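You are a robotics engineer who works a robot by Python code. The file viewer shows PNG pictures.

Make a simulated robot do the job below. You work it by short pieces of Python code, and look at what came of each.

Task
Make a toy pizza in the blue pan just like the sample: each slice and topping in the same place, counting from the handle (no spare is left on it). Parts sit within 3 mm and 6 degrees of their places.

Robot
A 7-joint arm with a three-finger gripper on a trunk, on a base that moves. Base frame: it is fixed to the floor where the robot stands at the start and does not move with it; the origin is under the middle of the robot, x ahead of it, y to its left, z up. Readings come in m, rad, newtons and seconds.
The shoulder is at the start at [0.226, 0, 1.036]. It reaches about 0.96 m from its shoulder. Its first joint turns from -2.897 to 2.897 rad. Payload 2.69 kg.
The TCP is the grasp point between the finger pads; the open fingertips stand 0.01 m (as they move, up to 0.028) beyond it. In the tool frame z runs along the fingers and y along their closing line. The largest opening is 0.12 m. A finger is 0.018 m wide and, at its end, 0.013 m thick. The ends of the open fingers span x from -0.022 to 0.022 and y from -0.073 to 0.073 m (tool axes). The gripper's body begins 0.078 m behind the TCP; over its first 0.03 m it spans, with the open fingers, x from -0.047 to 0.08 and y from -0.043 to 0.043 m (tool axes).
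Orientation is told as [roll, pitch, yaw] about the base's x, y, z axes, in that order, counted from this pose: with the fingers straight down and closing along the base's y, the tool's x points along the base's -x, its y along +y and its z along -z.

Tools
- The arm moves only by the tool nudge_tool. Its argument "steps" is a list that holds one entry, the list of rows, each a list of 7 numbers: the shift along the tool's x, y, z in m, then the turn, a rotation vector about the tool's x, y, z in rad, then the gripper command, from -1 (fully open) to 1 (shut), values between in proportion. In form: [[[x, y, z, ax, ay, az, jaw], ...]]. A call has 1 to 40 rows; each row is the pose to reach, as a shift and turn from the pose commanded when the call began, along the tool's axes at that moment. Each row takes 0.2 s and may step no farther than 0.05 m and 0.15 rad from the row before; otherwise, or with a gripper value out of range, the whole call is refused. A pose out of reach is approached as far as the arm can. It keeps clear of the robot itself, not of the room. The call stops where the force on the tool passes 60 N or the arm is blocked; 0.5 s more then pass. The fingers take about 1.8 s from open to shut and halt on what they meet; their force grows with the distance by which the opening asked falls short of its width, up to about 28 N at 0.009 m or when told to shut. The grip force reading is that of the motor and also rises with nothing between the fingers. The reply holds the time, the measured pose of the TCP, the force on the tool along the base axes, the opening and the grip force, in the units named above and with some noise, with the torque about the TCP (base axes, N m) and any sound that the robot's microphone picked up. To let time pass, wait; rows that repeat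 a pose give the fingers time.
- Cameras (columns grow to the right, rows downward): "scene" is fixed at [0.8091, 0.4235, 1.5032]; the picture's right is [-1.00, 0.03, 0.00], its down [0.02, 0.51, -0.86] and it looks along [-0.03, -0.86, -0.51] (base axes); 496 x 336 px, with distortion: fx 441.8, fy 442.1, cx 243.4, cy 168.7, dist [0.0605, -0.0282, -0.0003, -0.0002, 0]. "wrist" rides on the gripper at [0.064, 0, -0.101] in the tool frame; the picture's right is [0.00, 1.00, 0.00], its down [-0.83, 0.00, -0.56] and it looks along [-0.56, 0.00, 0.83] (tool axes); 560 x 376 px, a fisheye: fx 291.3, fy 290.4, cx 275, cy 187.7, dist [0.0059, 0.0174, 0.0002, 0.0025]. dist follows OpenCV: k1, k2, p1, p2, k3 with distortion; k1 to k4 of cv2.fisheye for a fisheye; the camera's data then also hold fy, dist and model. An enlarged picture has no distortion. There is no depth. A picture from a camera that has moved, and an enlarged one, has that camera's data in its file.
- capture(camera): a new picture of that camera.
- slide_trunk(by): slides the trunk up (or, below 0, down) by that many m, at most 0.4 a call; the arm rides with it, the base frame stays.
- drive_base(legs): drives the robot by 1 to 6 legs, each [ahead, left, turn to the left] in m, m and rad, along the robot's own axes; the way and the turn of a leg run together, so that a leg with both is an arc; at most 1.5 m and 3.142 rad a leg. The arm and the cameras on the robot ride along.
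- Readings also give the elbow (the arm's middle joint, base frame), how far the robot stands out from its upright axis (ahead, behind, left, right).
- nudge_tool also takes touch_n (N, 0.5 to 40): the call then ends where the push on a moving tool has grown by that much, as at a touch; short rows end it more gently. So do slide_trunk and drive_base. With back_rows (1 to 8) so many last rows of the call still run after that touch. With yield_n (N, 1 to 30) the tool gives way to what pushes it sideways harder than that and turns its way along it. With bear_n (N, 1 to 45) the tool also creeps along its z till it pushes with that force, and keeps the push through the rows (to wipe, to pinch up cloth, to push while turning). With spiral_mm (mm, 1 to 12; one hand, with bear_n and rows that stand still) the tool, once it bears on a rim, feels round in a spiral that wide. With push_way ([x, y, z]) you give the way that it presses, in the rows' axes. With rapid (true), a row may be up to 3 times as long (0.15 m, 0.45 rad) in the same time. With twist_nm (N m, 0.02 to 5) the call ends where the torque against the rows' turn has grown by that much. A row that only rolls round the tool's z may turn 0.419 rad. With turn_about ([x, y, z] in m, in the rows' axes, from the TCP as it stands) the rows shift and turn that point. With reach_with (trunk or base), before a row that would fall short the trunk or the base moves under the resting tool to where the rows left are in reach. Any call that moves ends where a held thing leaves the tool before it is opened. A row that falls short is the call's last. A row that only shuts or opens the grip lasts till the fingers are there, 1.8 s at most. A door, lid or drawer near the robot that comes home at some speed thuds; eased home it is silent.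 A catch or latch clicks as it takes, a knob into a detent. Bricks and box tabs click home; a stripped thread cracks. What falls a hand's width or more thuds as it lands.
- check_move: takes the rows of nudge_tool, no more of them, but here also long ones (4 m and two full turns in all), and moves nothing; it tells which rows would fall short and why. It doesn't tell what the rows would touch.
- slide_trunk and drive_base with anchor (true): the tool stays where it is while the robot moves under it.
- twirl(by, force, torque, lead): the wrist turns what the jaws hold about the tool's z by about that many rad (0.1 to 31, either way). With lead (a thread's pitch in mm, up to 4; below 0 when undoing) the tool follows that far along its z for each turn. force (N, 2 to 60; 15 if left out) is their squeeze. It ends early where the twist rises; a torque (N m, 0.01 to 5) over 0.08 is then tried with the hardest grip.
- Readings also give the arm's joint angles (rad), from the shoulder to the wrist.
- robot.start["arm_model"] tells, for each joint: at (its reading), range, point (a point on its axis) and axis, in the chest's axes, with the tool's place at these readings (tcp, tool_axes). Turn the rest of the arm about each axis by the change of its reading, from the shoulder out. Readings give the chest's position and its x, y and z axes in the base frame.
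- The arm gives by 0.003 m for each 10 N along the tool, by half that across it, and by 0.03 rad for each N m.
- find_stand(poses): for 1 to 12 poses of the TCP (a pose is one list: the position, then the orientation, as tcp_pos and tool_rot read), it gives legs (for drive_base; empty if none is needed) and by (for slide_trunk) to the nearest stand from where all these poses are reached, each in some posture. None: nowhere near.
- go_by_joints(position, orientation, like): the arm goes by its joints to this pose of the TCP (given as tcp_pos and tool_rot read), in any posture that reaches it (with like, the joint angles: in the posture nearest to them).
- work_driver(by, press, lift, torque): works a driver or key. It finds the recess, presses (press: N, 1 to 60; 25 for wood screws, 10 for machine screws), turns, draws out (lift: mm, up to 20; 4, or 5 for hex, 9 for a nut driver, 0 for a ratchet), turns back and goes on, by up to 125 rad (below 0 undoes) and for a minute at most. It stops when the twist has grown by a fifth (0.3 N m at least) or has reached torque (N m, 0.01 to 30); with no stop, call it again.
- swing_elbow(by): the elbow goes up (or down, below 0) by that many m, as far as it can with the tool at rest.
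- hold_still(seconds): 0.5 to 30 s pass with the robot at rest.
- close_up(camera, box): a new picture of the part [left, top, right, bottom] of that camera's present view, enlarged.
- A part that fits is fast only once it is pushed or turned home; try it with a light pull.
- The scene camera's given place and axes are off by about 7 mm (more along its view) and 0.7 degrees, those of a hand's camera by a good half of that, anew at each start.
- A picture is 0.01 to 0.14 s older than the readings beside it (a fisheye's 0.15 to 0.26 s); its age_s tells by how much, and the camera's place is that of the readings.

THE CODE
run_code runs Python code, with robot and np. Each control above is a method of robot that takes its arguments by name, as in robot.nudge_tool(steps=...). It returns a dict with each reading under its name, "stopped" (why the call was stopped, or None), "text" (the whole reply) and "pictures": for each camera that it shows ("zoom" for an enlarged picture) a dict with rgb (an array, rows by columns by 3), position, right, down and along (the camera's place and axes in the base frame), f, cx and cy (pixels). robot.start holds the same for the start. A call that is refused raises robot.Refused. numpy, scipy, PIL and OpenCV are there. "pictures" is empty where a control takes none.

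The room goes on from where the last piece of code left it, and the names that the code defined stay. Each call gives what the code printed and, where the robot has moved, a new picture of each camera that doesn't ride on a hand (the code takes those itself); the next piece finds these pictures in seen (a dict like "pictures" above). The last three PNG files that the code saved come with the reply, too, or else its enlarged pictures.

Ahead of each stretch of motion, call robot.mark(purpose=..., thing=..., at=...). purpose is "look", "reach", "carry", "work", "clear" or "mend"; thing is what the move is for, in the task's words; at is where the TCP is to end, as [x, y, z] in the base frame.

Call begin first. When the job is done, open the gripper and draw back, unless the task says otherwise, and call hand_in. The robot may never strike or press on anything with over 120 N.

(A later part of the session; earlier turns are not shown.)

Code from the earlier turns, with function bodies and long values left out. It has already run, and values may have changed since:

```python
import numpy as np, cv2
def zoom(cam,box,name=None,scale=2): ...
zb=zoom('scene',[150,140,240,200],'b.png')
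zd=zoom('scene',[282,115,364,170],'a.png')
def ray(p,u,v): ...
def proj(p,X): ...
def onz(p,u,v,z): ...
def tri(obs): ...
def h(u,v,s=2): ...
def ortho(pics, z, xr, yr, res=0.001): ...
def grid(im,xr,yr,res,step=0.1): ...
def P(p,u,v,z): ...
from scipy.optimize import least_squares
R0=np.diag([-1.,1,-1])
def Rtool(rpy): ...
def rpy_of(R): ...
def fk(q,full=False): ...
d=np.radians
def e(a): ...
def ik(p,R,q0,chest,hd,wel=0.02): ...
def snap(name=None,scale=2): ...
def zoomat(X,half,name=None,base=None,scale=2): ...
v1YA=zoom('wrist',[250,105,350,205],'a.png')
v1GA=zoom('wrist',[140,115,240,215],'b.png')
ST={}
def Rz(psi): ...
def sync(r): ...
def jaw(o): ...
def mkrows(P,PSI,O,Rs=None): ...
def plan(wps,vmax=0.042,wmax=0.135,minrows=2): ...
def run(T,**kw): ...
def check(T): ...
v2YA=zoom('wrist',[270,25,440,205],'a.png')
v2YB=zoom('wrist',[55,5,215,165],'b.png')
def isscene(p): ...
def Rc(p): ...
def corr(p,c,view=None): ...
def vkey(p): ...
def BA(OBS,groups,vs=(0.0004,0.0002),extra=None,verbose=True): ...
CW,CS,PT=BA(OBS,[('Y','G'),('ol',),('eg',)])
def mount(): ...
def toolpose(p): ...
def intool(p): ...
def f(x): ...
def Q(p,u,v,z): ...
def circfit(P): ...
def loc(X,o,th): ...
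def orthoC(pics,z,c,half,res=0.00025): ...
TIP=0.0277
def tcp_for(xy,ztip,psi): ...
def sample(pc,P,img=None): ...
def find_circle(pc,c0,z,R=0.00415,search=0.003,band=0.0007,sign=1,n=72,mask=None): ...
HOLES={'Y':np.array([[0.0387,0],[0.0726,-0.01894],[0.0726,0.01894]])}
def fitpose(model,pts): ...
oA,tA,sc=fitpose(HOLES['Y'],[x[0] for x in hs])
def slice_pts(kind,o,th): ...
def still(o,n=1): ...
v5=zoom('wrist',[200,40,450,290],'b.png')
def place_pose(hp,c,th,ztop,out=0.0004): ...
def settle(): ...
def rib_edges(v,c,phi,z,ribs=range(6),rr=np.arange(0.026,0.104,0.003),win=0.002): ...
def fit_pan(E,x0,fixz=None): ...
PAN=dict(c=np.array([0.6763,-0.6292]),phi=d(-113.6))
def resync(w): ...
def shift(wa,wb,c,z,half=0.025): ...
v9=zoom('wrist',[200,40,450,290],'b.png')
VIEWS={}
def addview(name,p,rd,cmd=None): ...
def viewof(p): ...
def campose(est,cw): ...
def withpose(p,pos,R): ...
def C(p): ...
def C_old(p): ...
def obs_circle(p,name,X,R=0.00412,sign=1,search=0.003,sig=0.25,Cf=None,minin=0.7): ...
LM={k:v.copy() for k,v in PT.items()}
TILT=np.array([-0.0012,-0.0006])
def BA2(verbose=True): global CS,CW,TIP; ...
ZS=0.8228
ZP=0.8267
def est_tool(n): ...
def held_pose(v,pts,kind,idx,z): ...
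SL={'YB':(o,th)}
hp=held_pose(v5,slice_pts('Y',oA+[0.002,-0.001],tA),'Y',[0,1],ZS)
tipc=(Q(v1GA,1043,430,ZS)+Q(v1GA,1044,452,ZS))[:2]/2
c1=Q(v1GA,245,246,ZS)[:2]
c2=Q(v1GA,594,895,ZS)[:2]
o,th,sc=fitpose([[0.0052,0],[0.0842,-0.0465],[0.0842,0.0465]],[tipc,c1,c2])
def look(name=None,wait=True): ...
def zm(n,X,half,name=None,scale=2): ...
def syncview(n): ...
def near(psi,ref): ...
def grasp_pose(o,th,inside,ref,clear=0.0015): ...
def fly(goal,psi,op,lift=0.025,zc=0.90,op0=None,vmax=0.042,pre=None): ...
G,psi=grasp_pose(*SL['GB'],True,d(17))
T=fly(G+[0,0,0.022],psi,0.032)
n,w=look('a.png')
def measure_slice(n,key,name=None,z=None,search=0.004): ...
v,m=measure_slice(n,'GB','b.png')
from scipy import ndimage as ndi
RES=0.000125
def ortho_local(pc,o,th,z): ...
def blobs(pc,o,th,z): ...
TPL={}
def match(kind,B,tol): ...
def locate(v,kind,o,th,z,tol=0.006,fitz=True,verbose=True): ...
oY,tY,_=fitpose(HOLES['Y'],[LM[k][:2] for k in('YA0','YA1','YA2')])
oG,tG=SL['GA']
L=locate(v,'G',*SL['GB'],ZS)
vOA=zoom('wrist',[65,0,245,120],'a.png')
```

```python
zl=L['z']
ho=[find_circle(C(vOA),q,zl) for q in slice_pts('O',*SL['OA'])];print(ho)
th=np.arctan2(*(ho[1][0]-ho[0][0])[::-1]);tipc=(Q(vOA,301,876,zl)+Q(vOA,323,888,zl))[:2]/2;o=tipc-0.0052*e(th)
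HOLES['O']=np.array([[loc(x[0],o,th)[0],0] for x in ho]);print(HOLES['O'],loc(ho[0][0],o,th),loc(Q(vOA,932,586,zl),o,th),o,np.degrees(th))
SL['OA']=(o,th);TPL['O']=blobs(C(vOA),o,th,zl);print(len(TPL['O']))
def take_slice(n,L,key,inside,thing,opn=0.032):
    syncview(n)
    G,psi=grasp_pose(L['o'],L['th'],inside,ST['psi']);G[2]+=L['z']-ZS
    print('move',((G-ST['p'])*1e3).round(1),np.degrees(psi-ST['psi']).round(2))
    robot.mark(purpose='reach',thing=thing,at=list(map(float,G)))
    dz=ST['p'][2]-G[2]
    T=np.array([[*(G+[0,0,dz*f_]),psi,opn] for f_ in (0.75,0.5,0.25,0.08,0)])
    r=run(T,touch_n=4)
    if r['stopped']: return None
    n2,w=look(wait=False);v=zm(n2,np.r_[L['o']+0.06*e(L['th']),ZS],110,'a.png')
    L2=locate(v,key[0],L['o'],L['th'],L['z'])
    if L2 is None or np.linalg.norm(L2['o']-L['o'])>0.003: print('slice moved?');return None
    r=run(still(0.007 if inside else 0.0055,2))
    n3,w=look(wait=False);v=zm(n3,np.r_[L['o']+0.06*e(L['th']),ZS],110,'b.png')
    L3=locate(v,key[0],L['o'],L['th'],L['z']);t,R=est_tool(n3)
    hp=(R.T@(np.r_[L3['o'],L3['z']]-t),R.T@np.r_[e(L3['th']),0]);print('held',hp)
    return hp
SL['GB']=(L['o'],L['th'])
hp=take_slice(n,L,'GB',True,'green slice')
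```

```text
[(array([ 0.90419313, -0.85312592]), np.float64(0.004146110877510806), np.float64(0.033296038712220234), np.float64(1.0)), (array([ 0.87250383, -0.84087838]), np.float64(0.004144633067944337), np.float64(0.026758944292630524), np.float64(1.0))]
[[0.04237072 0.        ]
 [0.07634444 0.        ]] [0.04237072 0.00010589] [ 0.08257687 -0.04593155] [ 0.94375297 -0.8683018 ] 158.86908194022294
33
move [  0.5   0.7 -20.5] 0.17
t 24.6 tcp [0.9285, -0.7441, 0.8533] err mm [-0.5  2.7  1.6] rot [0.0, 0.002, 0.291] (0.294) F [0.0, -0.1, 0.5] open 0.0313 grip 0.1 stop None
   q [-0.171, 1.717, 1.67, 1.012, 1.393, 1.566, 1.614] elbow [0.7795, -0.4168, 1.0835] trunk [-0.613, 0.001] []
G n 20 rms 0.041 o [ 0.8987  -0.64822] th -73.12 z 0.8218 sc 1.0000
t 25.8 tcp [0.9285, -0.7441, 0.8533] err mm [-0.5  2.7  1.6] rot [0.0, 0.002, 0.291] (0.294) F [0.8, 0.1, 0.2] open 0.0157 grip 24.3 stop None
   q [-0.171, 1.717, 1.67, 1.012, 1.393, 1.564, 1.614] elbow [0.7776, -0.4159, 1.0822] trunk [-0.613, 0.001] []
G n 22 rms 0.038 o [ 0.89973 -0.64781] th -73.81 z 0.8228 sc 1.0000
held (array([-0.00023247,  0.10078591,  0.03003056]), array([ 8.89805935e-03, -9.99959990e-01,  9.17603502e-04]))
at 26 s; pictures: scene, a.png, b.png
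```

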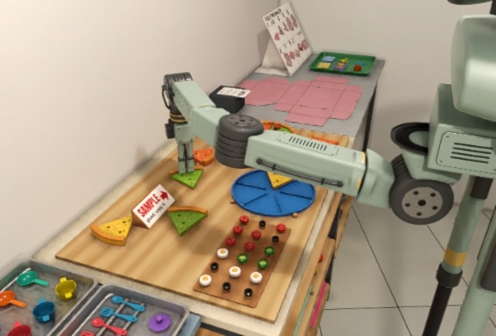

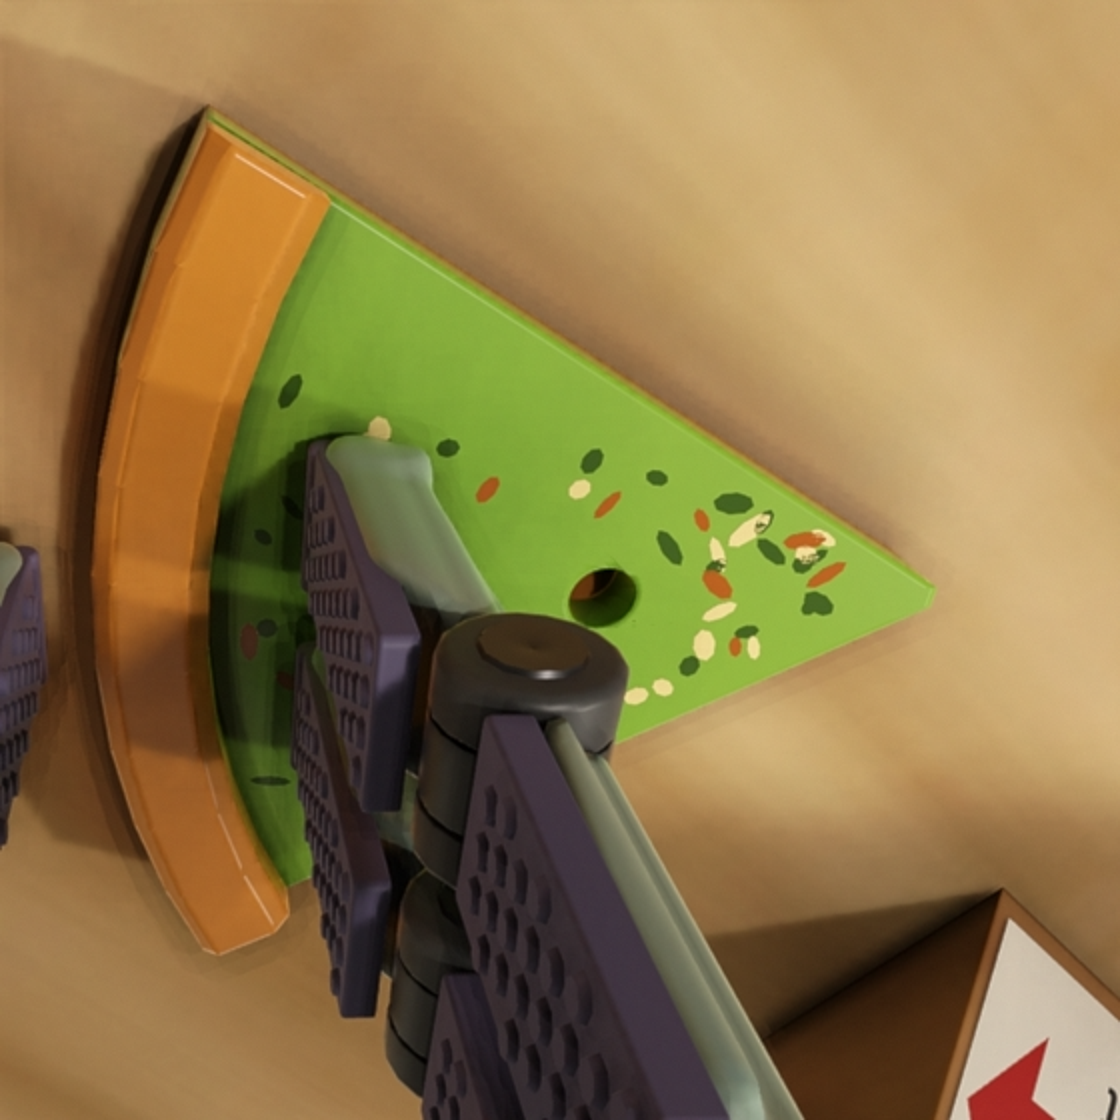

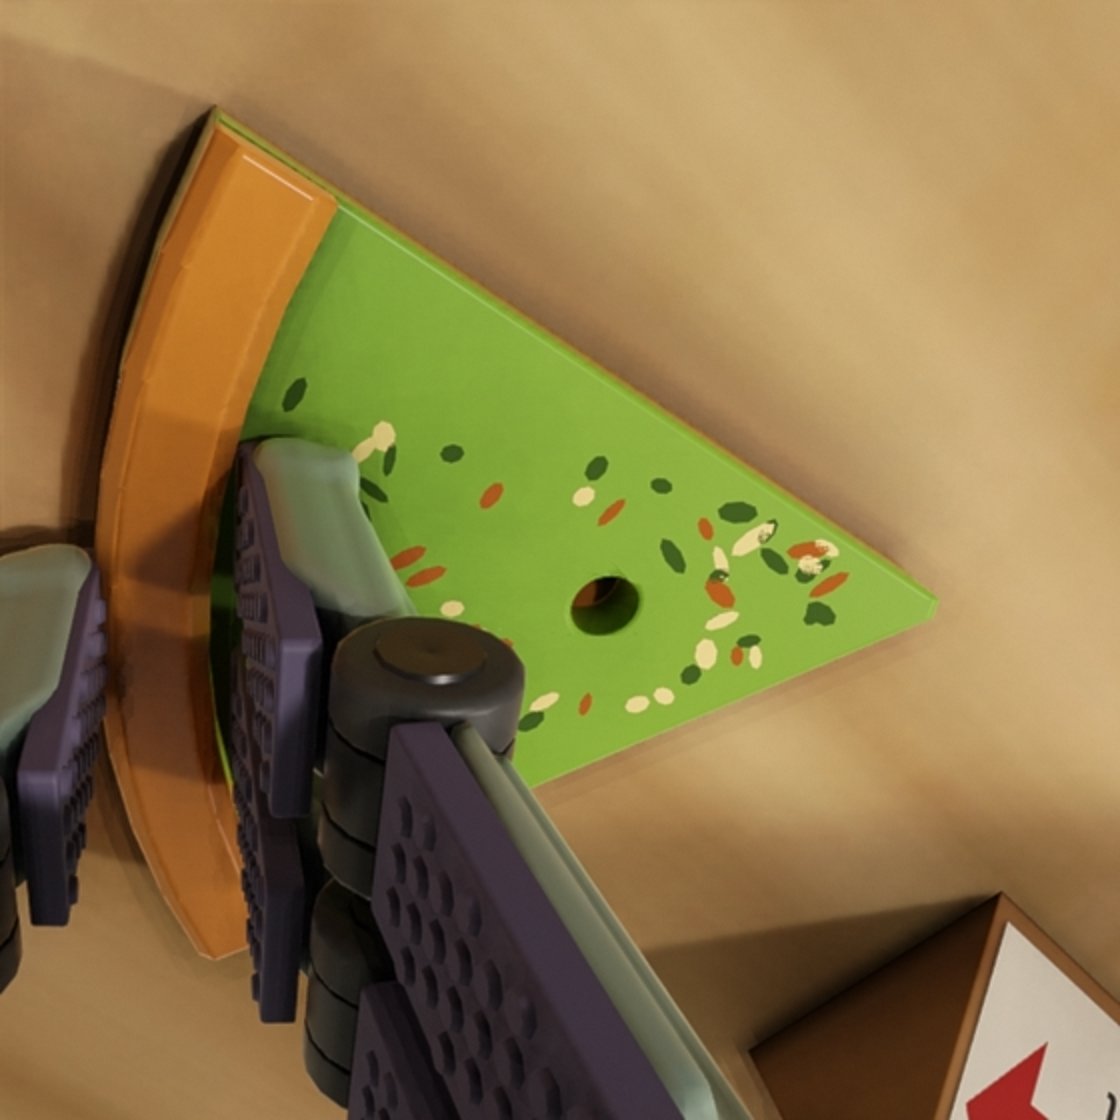

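```python
PL={0:dict(kind='Y',o=np.array([0.6765,-0.63025]),th=d(-113.68))}
def slot_th(k): return PAN['phi']-d(60*k)
def place_pose(hp,k,ref,out=0.0008):
    th=slot_th(k);a0=np.arctan2(*(R0@hp[1])[1::-1]);psi=near(th-a0,ref)
    return np.r_[PAN['c']+out*e(th),ZP]-Rz(psi)@hp[0],psi
def carry_slice(hp,k,ref,thing):
    Pp,psi=place_pose(hp,k,ref);print(Pp,np.degrees(psi))
    T=fly(Pp+[0,0,0.023],psi,ST['open'],lift=0.03,zc=0.90,vmax=0.036);c=check(T);print(len(T),c)
    assert 'every row' in c
    robot.mark(purpose='carry',thing=thing,at=list(map(float,Pp)))
    run(T);return look('a.png')
def pnp(n,pts,E,verbose=True):
    """refine view n on fixed points [(pic,X(n,3),uv)] and rib edges"""
    V_=VIEWS[n];pr=V_['prior']
    dr=np.array([ray(withpose(p,np.zeros(3),np.eye(3)),*uv) for p,k,sg,uv in E]).reshape(-1,3);kk=np.array([x[1] for x in E]);sg=np.array([x[2] for x in E])
    def f(x,det=False):
        pos,R=campose(x,CW);res=[];D=[]
        for p,X,uv in pts:
            rng=np.linalg.norm(X-pos,axis=1)[:,None];rr=(proj(withpose(p,pos,R),X)-uv)/p['f']*rng/0.00012;res.append(rr.ravel());D.append((len(X),(rr.mean(0)*0.12).round(2).tolist()))
        if len(E):
            dw=dr@R.T;P=pos[:2]+dw[:,:2]*((PAN['z']-pos[2])/dw[:,2])[:,None];a=PAN['phi']+d(120+60*kk)
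            rr=(P[:,0]-PAN['c'][0])*np.cos(a)+(P[:,1]-PAN['c'][1])*np.sin(a)-sg*PAN['w'];res.append(rr/0.0004);D.append({int(j):(int((kk==j).sum()),round(float(rr[kk==j].mean()*1e3),2)) for j in set(kk)})
        dv=x-pr;dv[5]=(dv[5]+np.pi)%(2*np.pi)-np.pi
        res+=[dv[:3]/0.0008,dv[3:]/0.0014,(x[3:5]-TILT)/0.001]
        return D if det else np.concatenate(res)
    s=least_squares(f,V_['est'],x_scale=1e-3,loss='soft_l1');V_['est']=s.x
    sd=np.sqrt(np.diag(np.linalg.inv(s.jac.T@s.jac)))
    if verbose: print('pnp-prior',((s.x-pr)*1e3).round(1),'sd',(sd*1e3).round(2),'est-cmd',((s.x[:3]-V_['cmd'][:3])*1e3).round(1),f(s.x,True))
def visible(n,X,m=8):
    pc=C(VIEWS[n]['w']);uv=proj(pc,np.array(X))[0];return m<uv[0]<560-m and m<uv[1]<320
def placed_points(n,ks=None,save=False):
    pts=[]
    for k,S_ in PL.items():
        if ks is not None and k not in ks: continue
        X=np.r_[S_['o']+0.055*e(S_['th']),ZP]
        if not visible(n,X,-10): continue
        v=zm(n,X,90)
        L=locate(v,S_['kind'],S_['o'],S_['th'],ZP,tol=0.004,fitz=False,verbose=False)
        if L is None or len(L['A'])<5: continue
        W=S_['o']+L['A'][:,:1]*e(S_['th'])+L['A'][:,1:]*e(S_['th']+np.pi/2)
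        pts.append((v,np.c_[W,np.full(len(W),ZP)],L['uv']))
    return pts
def pan_fix(n,empty_ribs):
    pts=placed_points(n)
    if pts: pnp(n,pts,[],False)
    vs=[zm(n,np.r_[PAN['c']+0.06*e(PAN['phi']+d(30+60*k)),PAN['z']],85) for k in empty_ribs]
    for win in (0.0015,0.0008):
        E=sum([rib_edges(v,PAN['c'],PAN['phi'],PAN['z'],ribs=[k],win=win) for v,k in zip(vs,empty_ribs)],[])
        pnp(n,pts,E,win<0.001)
def held_now(n,hp,kind,name='b.png'):
    t,R=est_tool(n);o=t+R@hp[0];dd=R@hp[1];th=np.arctan2(dd[1],dd[0])
    v=zm(n,np.r_[o[:2]+0.06*e(th),o[2]],110,name);L=locate(v,kind,o[:2],th,o[2],tol=0.003)
    h2=(R.T@(np.r_[L['o'],L['z']]-t),R.T@np.r_[e(L['th']),0]);print('slip mm',((h2[0]-hp[0])*1e3).round(2),((h2[1]-hp[1])*1e3).round(1));return h2
syncview(max(VIEWS))
n,w=carry_slice(hp,4,d(97),'green slice')
pan_fix(n,[3,4]);hp=held_now(n,hp,'G')
```

```text
[ 0.77732747 -0.61721138  0.85673056] 96.88763255244632
13 every row is in reach
t 29.0 tcp [0.779, -0.6175, 0.8796] err mm [ 1.7 -0.3 -0.1] rot [0.001, 0.001, 1.698] (1.691) F [0.1, 0.4, -1.0] open 0.0157 grip 23.8 stop None
   q [-0.63, 1.888, 1.588, 1.918, 1.276, 1.449, -0.227] elbow [0.7821, -0.2559, 1.1479] trunk [-0.613, 0.001] []
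pnp-prior [-1.1 -0.2  0.1 -1.3 -0.2 -1.1] sd [0.17 0.13 0.27 0.86 0.97 0.75] est-cmd [ 0.6 -0.2  0.1] [(10, [0.03, 0.01]), {3: (26, 0.08)}]
G n 13 rms 0.053 o [ 0.67787 -0.6297 ] th 6.67 z 0.8496 sc 1.0000
slip mm [-0.04  0.05  0.07] [-0.6 -0.   0.2]
at 29 s; pictures: scene, a.png, b.png
```

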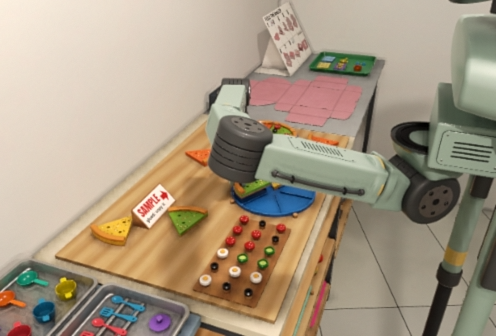

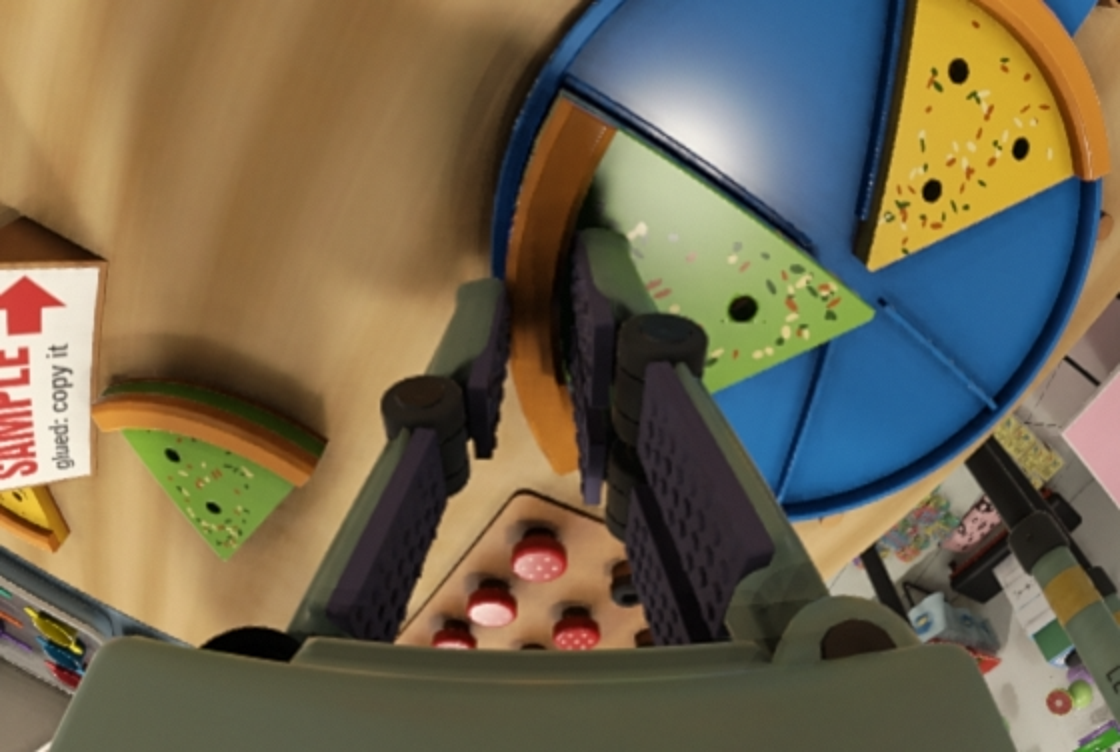

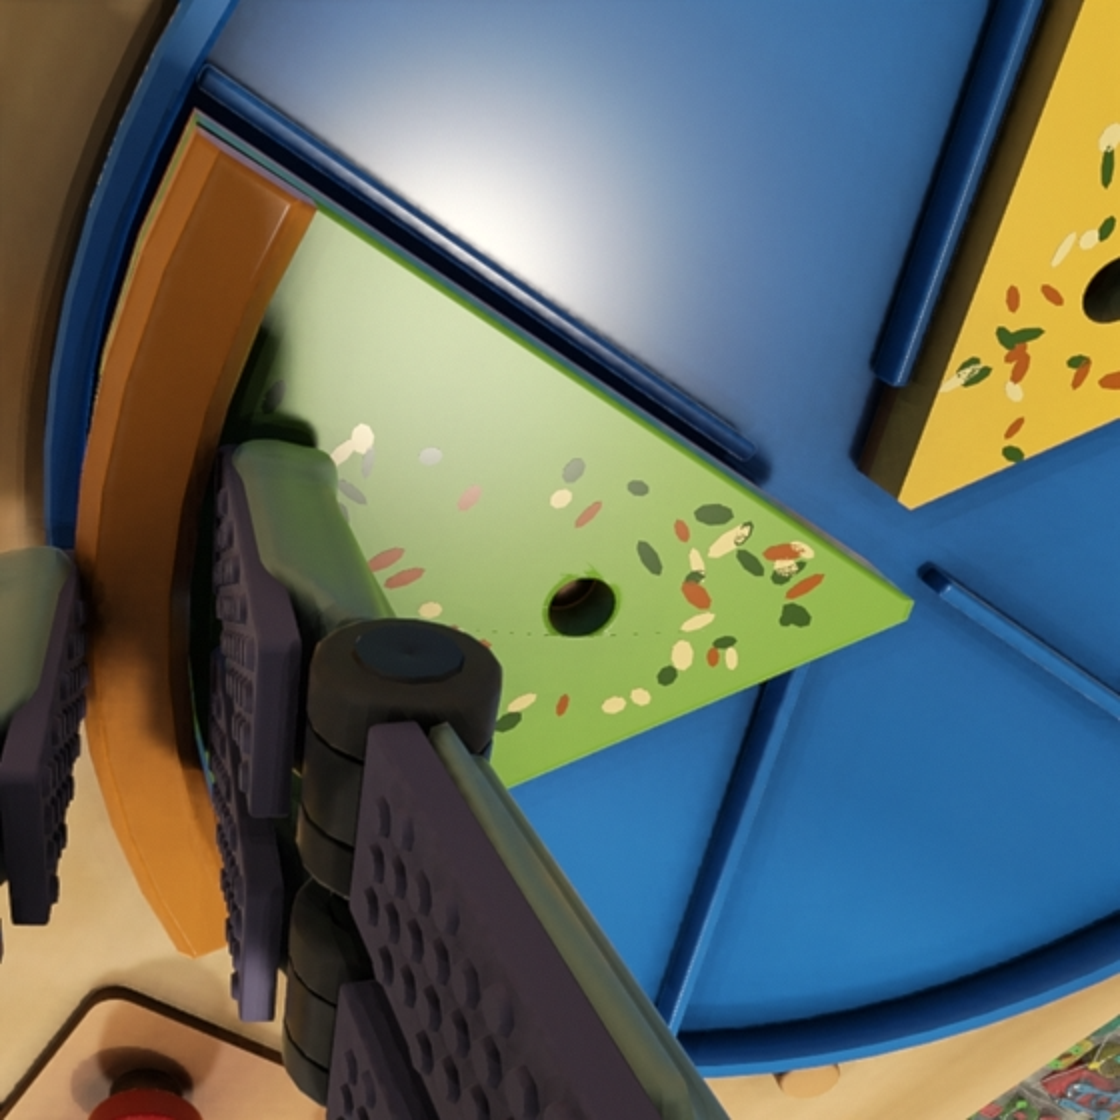

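```python
def set_slice(n,hp,k,kind,thing):
    syncview(n);Pp,psi=place_pose(hp,k,ST['psi']);print('move',((Pp-ST['p'])*1e3).round(2),np.degrees(psi-ST['psi']).round(2))
    robot.mark(purpose='carry',thing=thing,at=list(map(float,Pp)))
    dz=ST['p'][2]-Pp[2]
    zs_=[z for z in (0.019,0.0145,0.0105,0.007,0.004,0.0015,-0.0005,-0.0022) if z<dz+0.0006]
    r=run(np.array([[*(Pp+[0,0,z]),psi,ST['open']] for z in zs_]),touch_n=4)
    n2,w=look()
    pan_fix(n2,[j for j in range(6) if ((-j)%6 not in PL and (-j-1)%6 not in PL)] )
    h2=held_now(n2,hp,kind);t,R=est_tool(n2);o=t+R@h2[0];dd=R@h2[1];th=np.arctan2(dd[1],dd[0])
    print('slice: radial,side mm',(loc(o,PAN['c'],slot_th(k))*1e3).round(2),'dz mm',round((o[2]-ZP)*1e3,2),'deg',np.degrees(near(th,slot_th(k))-slot_th(k)).round(2),'F',VIEWS[n2]['F'])
    return n2,h2,o,th
n2,h2,o,th=set_slice(n,hp,4,'G','green slice')
```

```text
move [ -0.53   0.11 -23.05] -0.3
t 31.2 tcp [0.776, -0.6175, 0.8628] err mm [-1.4 -0.2  8.2] rot [-0.002, 0.0, 1.689] (1.690) F [0.0, -0.7, -0.2] open 0.0157 grip 23.4 stop stopped in row 6: the force on the tool changed by as much as was asked; the commanded pose now lies on the row's line, as far along as the tool got
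   q [-0.621, 1.869, 1.616, 1.925, 1.304, 1.428, -0.227] elbow [0.7814, -0.2596, 1.1397] trunk [-0.614, -0.001] []
pnp-prior [ 0.  -1.4  0.2 -0.   0.  -1.9] sd [0.18 0.14 0.26 0.81 1.15 0.85] est-cmd [ 1.1 -0.9  0.6] [(10, [0.04, 0.01]), {3: (25, 0.11)}]
G n 13 rms 0.053 o [ 0.67694 -0.6299 ] th 6.13 z 0.8333 sc 1.0000
slip mm [-0.01  0.02 -0.2 ] [1.  0.  0.4]
slice: radial,side mm [ 0.41 -0.79] dz mm 6.63 deg -0.24 F [0.2, -0.5, -0.3]
at 32 s; pictures: scene, b.png
```

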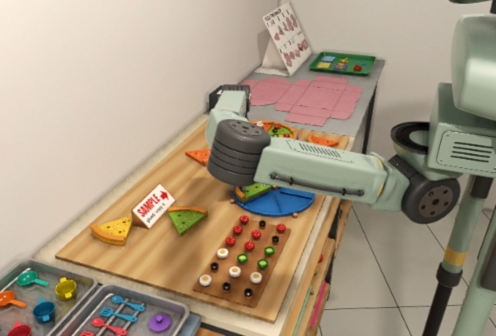

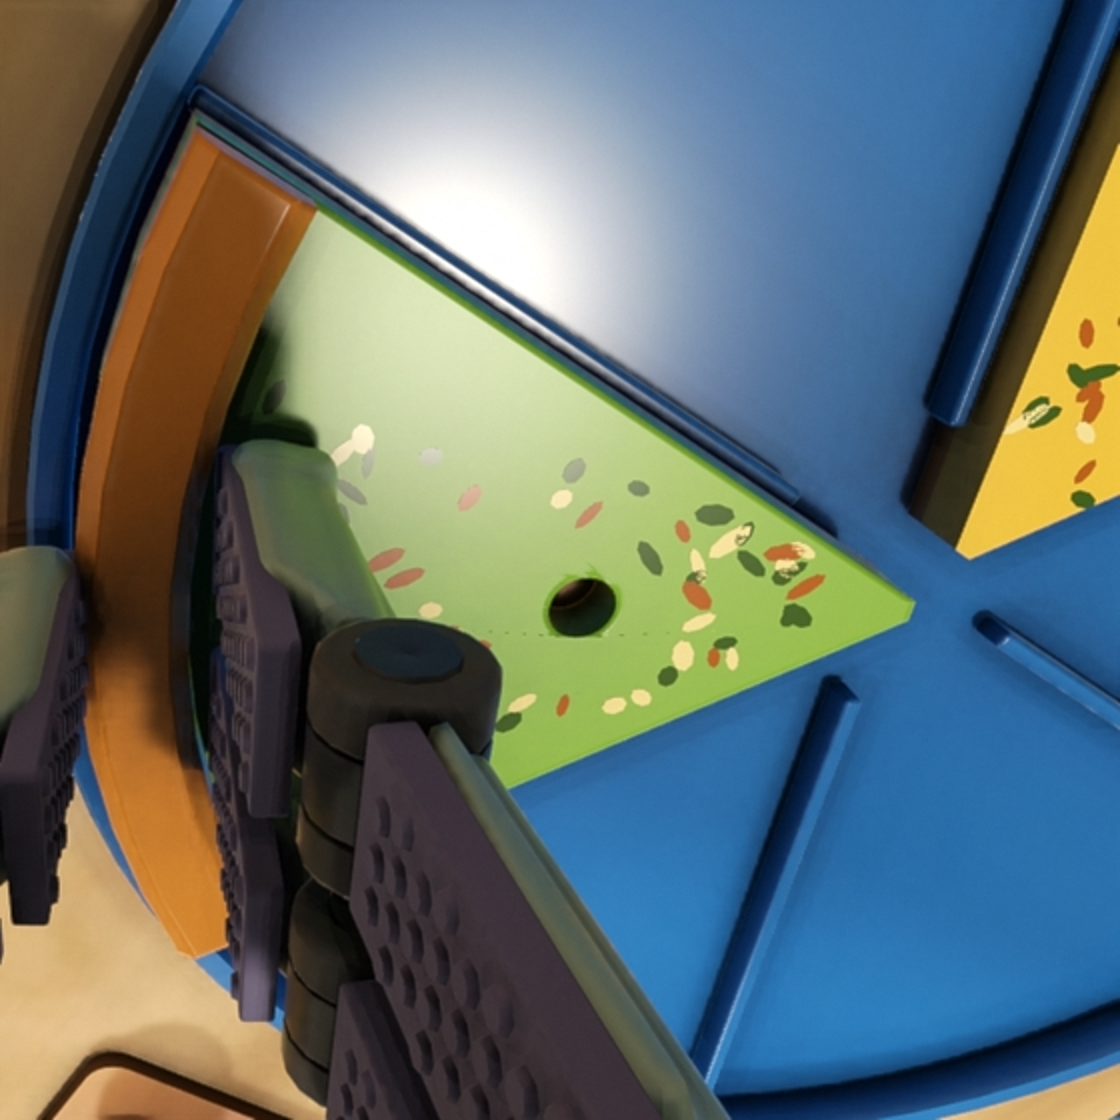

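```python
def place_pose(hp,k,ref,out=0.001):
    th=slot_th(k);a0=np.arctan2(*(R0@hp[1])[1::-1]);psi=near(th-a0,ref)
    return np.r_[PAN['c']+out*e(th),ZP]-Rz(psi)@hp[0],psi
def set_slice(n,hp,k,kind,thing,zs_=(0.009,0.007,0.005,0.003,0.001,-0.001,-0.0025)):
    syncview(n);Pp,psi=place_pose(hp,k,ST['psi']);print('move',((Pp-ST['p'])*1e3).round(2),np.degrees(psi-ST['psi']).round(2))
    robot.mark(purpose='carry',thing=thing,at=list(map(float,Pp)))
    dz=ST['p'][2]-Pp[2]
    zs_=[dz-0.0003]+[z for z in zs_ if z<dz-0.001]
    r=run(np.array([[*(Pp+[0,0,z]),psi,ST['open']] for z in zs_]),touch_n=5)
    n2,w=look()
    pan_fix(n2,[j for j in range(6) if ((-j)%6 not in PL and (-j-1)%6 not in PL)] )
    h2=held_now(n2,hp,kind);t,R=est_tool(n2);o=t+R@h2[0];dd=R@h2[1];th=np.arctan2(dd[1],dd[0])
    print('slice: radial,side mm',(loc(o,PAN['c'],slot_th(k))*1e3).round(2),'dz mm',round((o[2]-ZP)*1e3,2),'deg',np.degrees(near(th,slot_th(k))-slot_th(k)).round(2),'F',VIEWS[n2]['F'])
    return n2,h2,o,th
n2,h2,o,th=set_slice(n2,h2,4,'G','green slice')
```

```text
move [ 0.5   1.25 -6.79] 0.24
t 33.2 tcp [0.777, -0.616, 0.8633] err mm [-0.6  1.2  9.2] rot [0.001, -0.004, 1.688] (1.691) F [-0.7, 0.0, -0.2] open 0.0157 grip 23.5 stop stopped in row 5: the force on the tool changed by as much as was asked; the commanded pose now lies on the row's line, as far along as the tool got
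   q [-0.625, 1.869, 1.618, 1.927, 1.304, 1.429, -0.225] elbow [0.7847, -0.2586, 1.142] trunk [-0.614, -0.001] []
pnp-prior [-0.9 -0.5  0.4 -2.6  4.2 -0.7] sd [0.16 0.12 0.27 0.92 0.94 0.7 ] est-cmd [-0.2  0.1 -0.2] [(11, [0.03, 0.02]), {3: (26, 0.09)}]
G n 11 rms 0.039 o [ 0.67671 -0.6275 ] th 6.17 z 0.8336 sc 1.0000
slip mm [ 0.07 -0.08 -0.48] [ 0.4  0.  -0.6]
slice: radial,side mm [0.45 1.61] dz mm 6.85 deg -0.21 F [0.0, -0.6, -0.4]
at 34 s; pictures: scene, b.png
```

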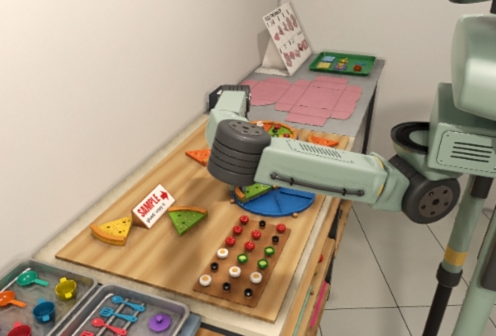

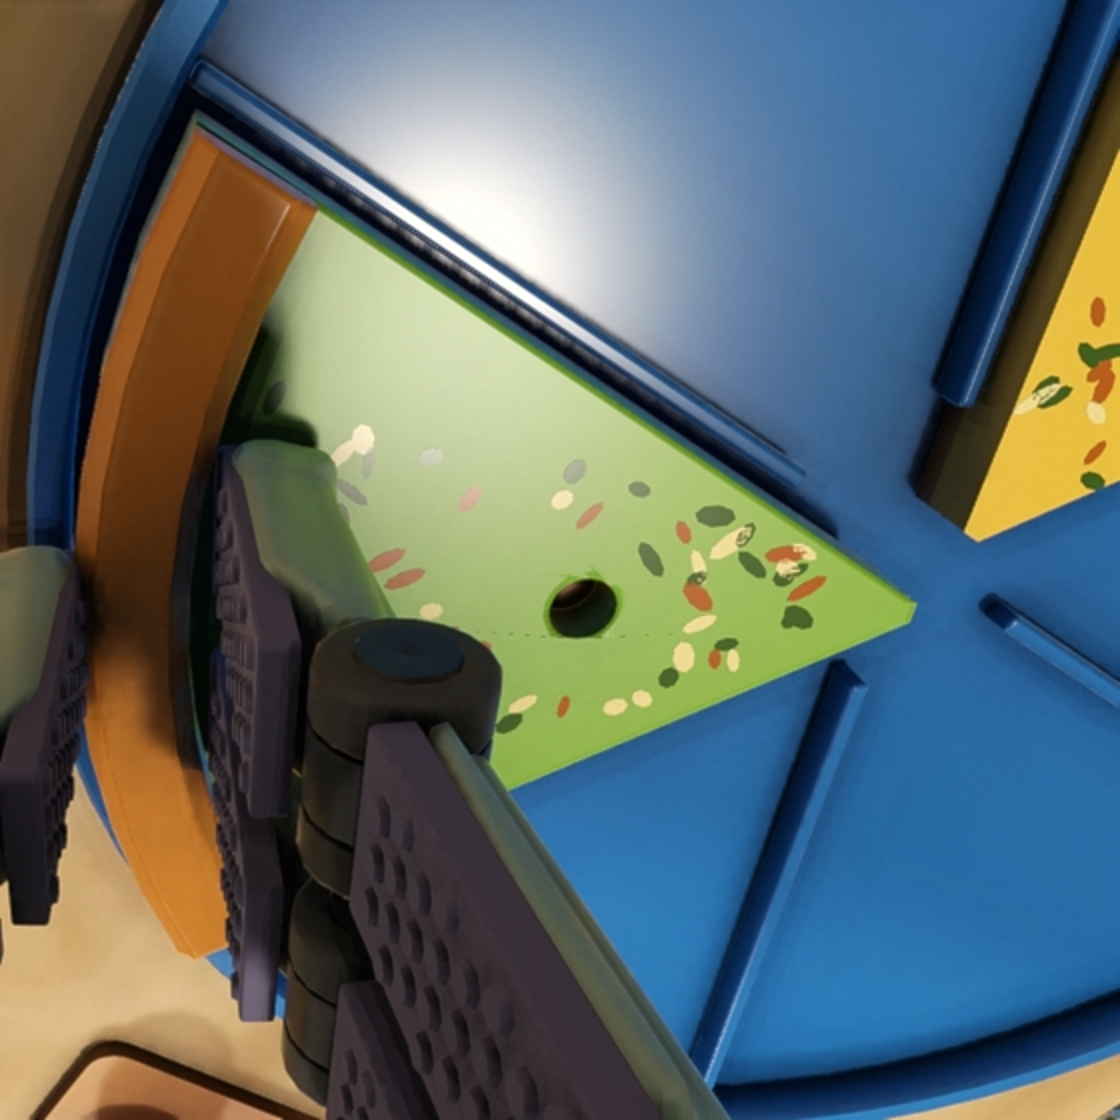

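```python
def report(n2,hp,k,kind):
    pan_fix(n2,[j for j in range(6) if ((-j)%6 not in PL and (-j-1)%6 not in PL)] )
    h2=held_now(n2,hp,kind);t,R=est_tool(n2);o=t+R@h2[0];dd=R@h2[1];th=np.arctan2(dd[1],dd[0])
    print('tool',VIEWS[n2]['est'].round(4))
    print('slice: radial,side(apex),side(crust) mm',(loc(o,PAN['c'],slot_th(k))*1e3).round(2),(loc(o[:2]+0.1*e(th),PAN['c'],slot_th(k))[1]*1e3).round(2),'dz mm',round((o[2]-ZP)*1e3,2),'deg',np.degrees(near(th,slot_th(k))-slot_th(k)).round(2),'F',VIEWS[n2]['F'])
    return h2,o,th
for j in (n,n2-1,n2): print(VIEWS[j]['est'].round(4))
syncview(n2);t4=slot_th(4)
robot.mark(purpose='mend',thing='green slice',at=[0.7778,-0.6171,0.8567])
g=ST['p']+np.r_[0.0007*e(t4)-0.0011*e(t4+np.pi/2),-0.0003]
r=run(np.array([[*g,ST['psi']+0.002,ST['open']]]))
n3,w=look();h2,o,th=report(n3,h2,4,'G')
```

```text
[ 7.7790e-01 -6.1740e-01  8.7980e-01 -1.1000e-03  3.0000e-04  1.6956e+00]
[ 7.7710e-01 -6.1840e-01  8.6340e-01 -1.6000e-03  1.1000e-03  1.6871e+00]
[ 7.7680e-01 -6.1590e-01  8.6310e-01 -1.0000e-03 -8.0000e-04  1.6882e+00]
t 34.8 tcp [0.7776, -0.6196, 0.8624] err mm [-0.  -2.6 -0.4] rot [-0.001, -0.005, 1.696] (1.690) F [-0.4, -0.1, -0.6] open 0.0157 grip 23.8 stop None
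   q [-0.618, 1.869, 1.621, 1.92, 1.304, 1.429, -0.232] elbow [0.781, -0.2632, 1.144] trunk [-0.614, -0.001] []
pnp-prior [-0.8  1.  -0.7 -0.8  3.5 -0.7] sd [0.17 0.13 0.26 0.84 1.06 0.74] est-cmd [ 0.2 -0.9 -0.9] [(12, [0.02, 0.01]), {3: (25, 0.08)}]
G n 12 rms 0.058 o [ 0.6778  -0.63029] th 6.69 z 0.8323 sc 1.0000
slip mm [-0.    0.02  0.04] [-0.7 -0.   0.5]
tool [ 7.7780e-01 -6.1790e-01  8.6190e-01 -1.5000e-03 -1.1000e-03  1.6965e+00]
slice: radial,side(apex),side(crust) mm [ 1.22 -1.27] -0.73 dz mm 5.61 deg 0.31 F [-0.3, -0.2, 0.1]
at 35 s; pictures: scene, b.png
```

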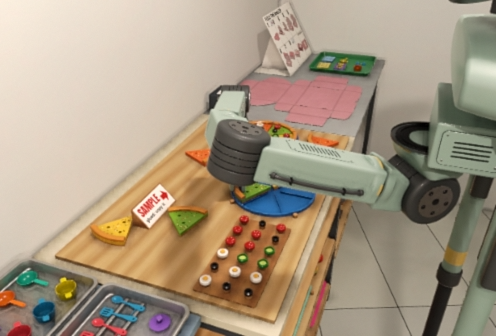

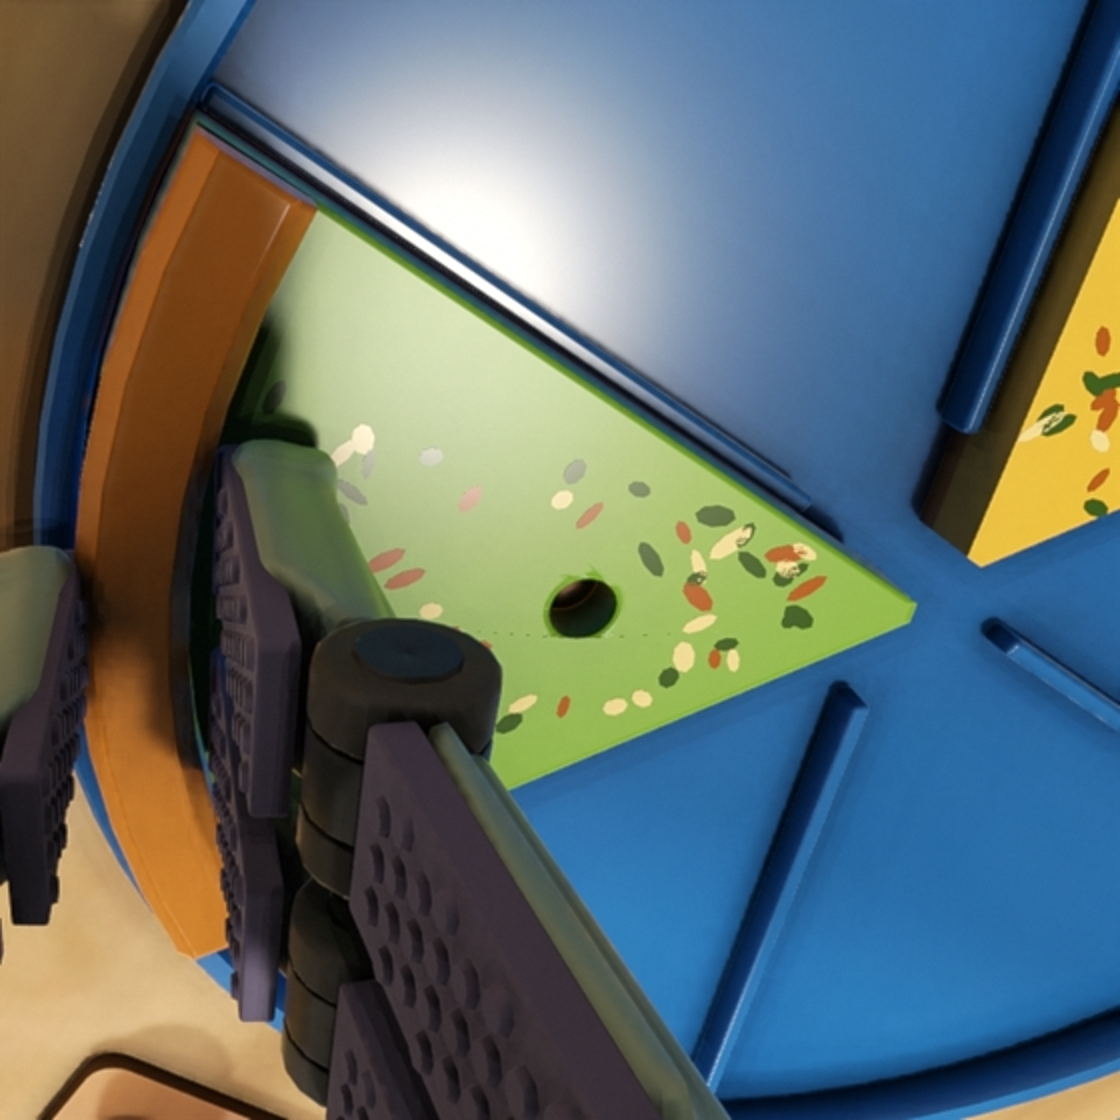

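```python
syncview(n3)
robot.mark(purpose='carry',thing='green slice',at=[0.7778,-0.6171,0.8567])
def rel(t,rad,side,dz,dpsi=0): return [*(ST['p']+np.r_[rad*1e-3*e(t)+side*1e-3*e(t+np.pi/2),dz*1e-3]),ST['psi']+dpsi,ST['open']]
T=np.array([rel(t4,0.1,0,-1.0),rel(t4,0.2,0.3,-1.5),rel(t4,0.2,0.7,-2.0,-0.002),rel(t4,0.2,1.0,-2.6,-0.003),rel(t4,0.1,0.8,-4,-0.003),rel(t4,0,0.7,-5.5,-0.003),rel(t4,0,0.7,-7,-0.003)])
r=run(T,touch_n=7)
n4,w=look();h2,o,th=report(n4,h2,4,'G')
```

```text
t 37.0 tcp [0.7783, -0.6162, 0.8576] err mm [0.6 1.  2.7] rot [0.0, -0.003, 1.696] (1.694) F [-0.4, 1.6, 4.7] open 0.0157 grip 23.6 stop None
   q [-0.621, 1.862, 1.63, 1.927, 1.316, 1.419, -0.236] elbow [0.7807, -0.2569, 1.1404] trunk [-0.614, -0.001] []
pnp-prior [-1.  -0.8 -0.1 -1.6  1.7 -0.2] sd [0.16 0.11 0.25 0.88 0.88 0.72] est-cmd [0.2 0.  2.1] [(12, [0.04, 0.02]), {3: (25, 0.1)}]
G n 12 rms 0.030 o [ 0.67793 -0.62945] th 6.58 z 0.8275 sc 1.0000
slip mm [ 0.03 -0.02 -0.06] [ 0.3  0.  -0. ]
tool [ 7.779e-01 -6.172e-01  8.570e-01 -1.400e-03 -6.000e-04  1.695e+00]
slice: radial,side(apex),side(crust) mm [ 1.45 -0.46] -0.1 dz mm 0.78 deg 0.21 F [-0.6, 0.8, 4.0]
at 38 s; pictures: scene, b.png
```

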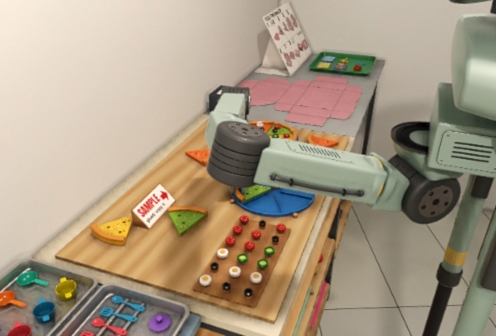

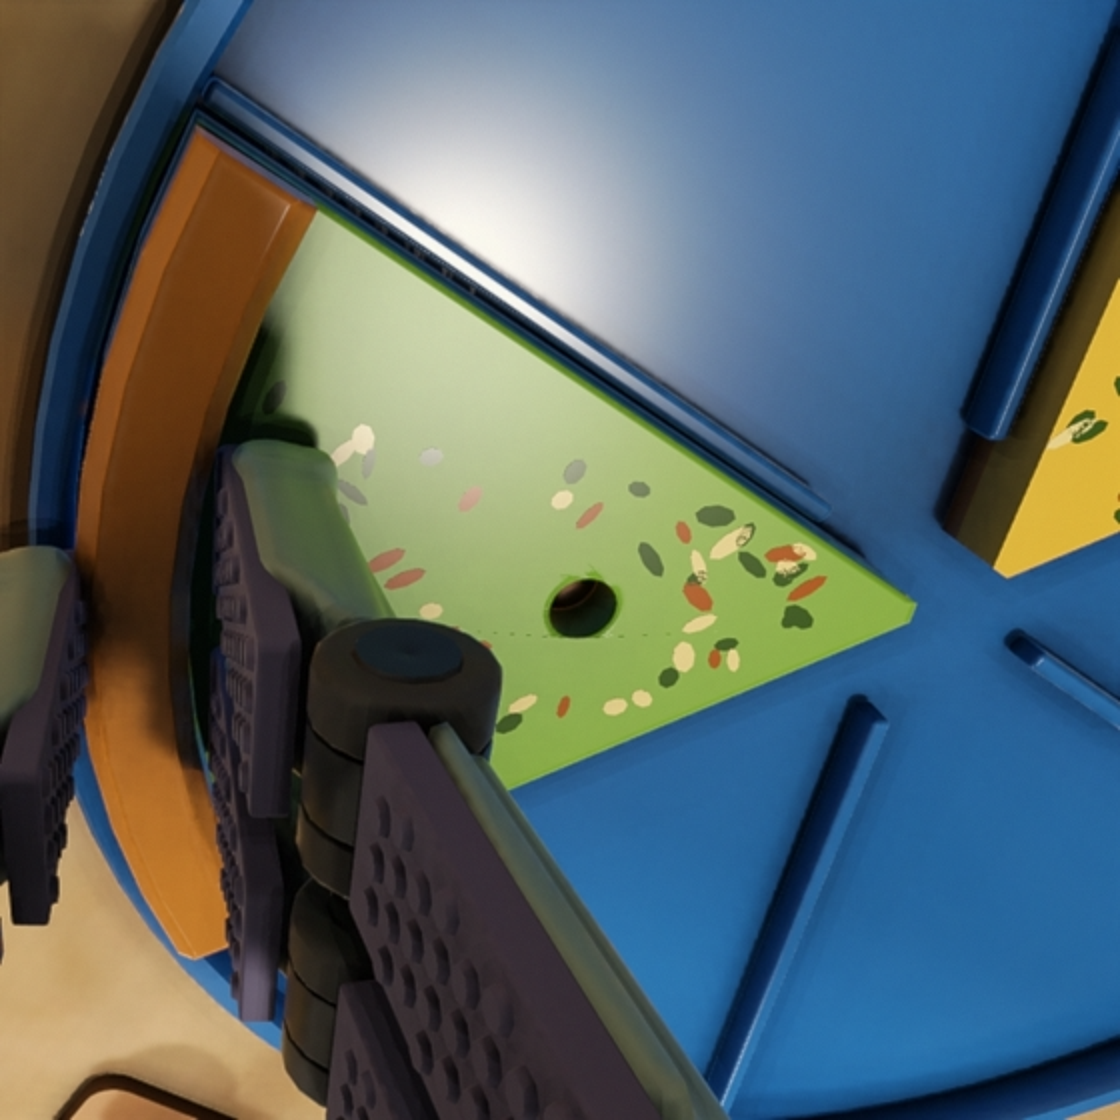

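```python
def release(thing,opn=0.030,up=0.001):
    robot.mark(purpose='clear',thing=thing,at=list(map(float,ST['p']+[0,0,up])))
    g=ST['p']+[0,0,up]
    return run(np.array([[*g,ST['psi'],ST['open']],[*g,ST['psi'],opn]]) if up else still(opn))
def note_placed(k,kind,o,th):
    n,w=look(wait=False);pan_fix(n,[j for j in range(6) if ((-j)%6 not in PL and (-j-1)%6 not in PL)])
    v=zm(n,np.r_[o[:2]+0.06*e(th),ZP],110,'c.png');L=locate(v,kind,o[:2],th,ZP,tol=0.003)
    print('placed: radial,side',(loc(L['o'],PAN['c'],slot_th(k))*1e3).round(2),'dz',round((L['z']-ZP)*1e3,2),'deg',np.degrees(near(L['th'],slot_th(k))-slot_th(k)).round(2))
    L2=locate(v,kind,L['o'],L['th'],ZP,tol=0.002,fitz=False,verbose=False)
    PL[k]=dict(kind=kind,o=L2['o'],th=L2['th']);syncview(n);return n,L
def to_slice(key,inside,ref,thing):
    G,psi=grasp_pose(*SL[key],inside,ref);print(G,np.degrees(psi))
    T=fly(G+[0,0,0.02],psi,0.032);c=check(T);print(len(T),c);assert 'every row' in c
    robot.mark(purpose='reach',thing=thing,at=list(map(float,G)))
    run(T);n,w=look('a.png');o,th=SL[key]
    v=zm(n,np.r_[o+0.06*e(th),ZS],110,'b.png');L=locate(v,key[0],o,th,ZS);print('expected',o,np.degrees(th))
    return n,L
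release('green slice');note_placed(4,'G',o,th)
n,L=to_slice('OA',False,d(69),'orange slice')
```

```text
t 38.5 tcp [0.7779, -0.6172, 0.8554] err mm [ 0.2 -0.  -0.5] rot [-0.002, -0.001, 1.696] (1.694) F [-0.5, -0.5, 1.4] open 0.03 grip 0.1 stop None
   q [-0.623, 1.862, 1.63, 1.93, 1.318, 1.415, -0.236] elbow [0.7851, -0.2587, 1.1373] trunk [-0.614, -0.001] []
pnp-prior [-0.6 -0.4 -0.1 -0.2  0.6 -1.3] sd [0.18 0.13 0.28 1.02 0.95 0.87] est-cmd [0.2 0.  0.3] [(12, [0.04, 0.02]), {3: (21, 0.16)}]
G n 12 rms 0.026 o [ 0.67605 -0.62934] th 6.35 z 0.8267 sc 1.0000
placed: radial,side [-0.41 -0.14] dz 0.02 deg -0.03
[ 0.84805189 -0.83131448  0.85201729] 68.86908194022297
8 every row is in reach
t 40.7 tcp [0.8473, -0.8331, 0.8711] err mm [-0.8 -1.8 -0.9] rot [0.002, -0.003, 1.203] (1.202) F [0.2, -0.3, -0.6] open 0.0312 grip 0.1 stop None
   q [0.054, 1.745, 1.691, 0.92, 1.358, 1.585, 0.571] elbow [0.7448, -0.4864, 1.098] trunk [-0.614, -0.001] []
O n 23 rms 0.039 o [ 0.94381 -0.86768] th 159.00 z 0.8235 sc 1.0000
expected [ 0.94375297 -0.8683018 ] 158.86908194022294
at 41 s; pictures: scene, c.png, a.png, b.png
```

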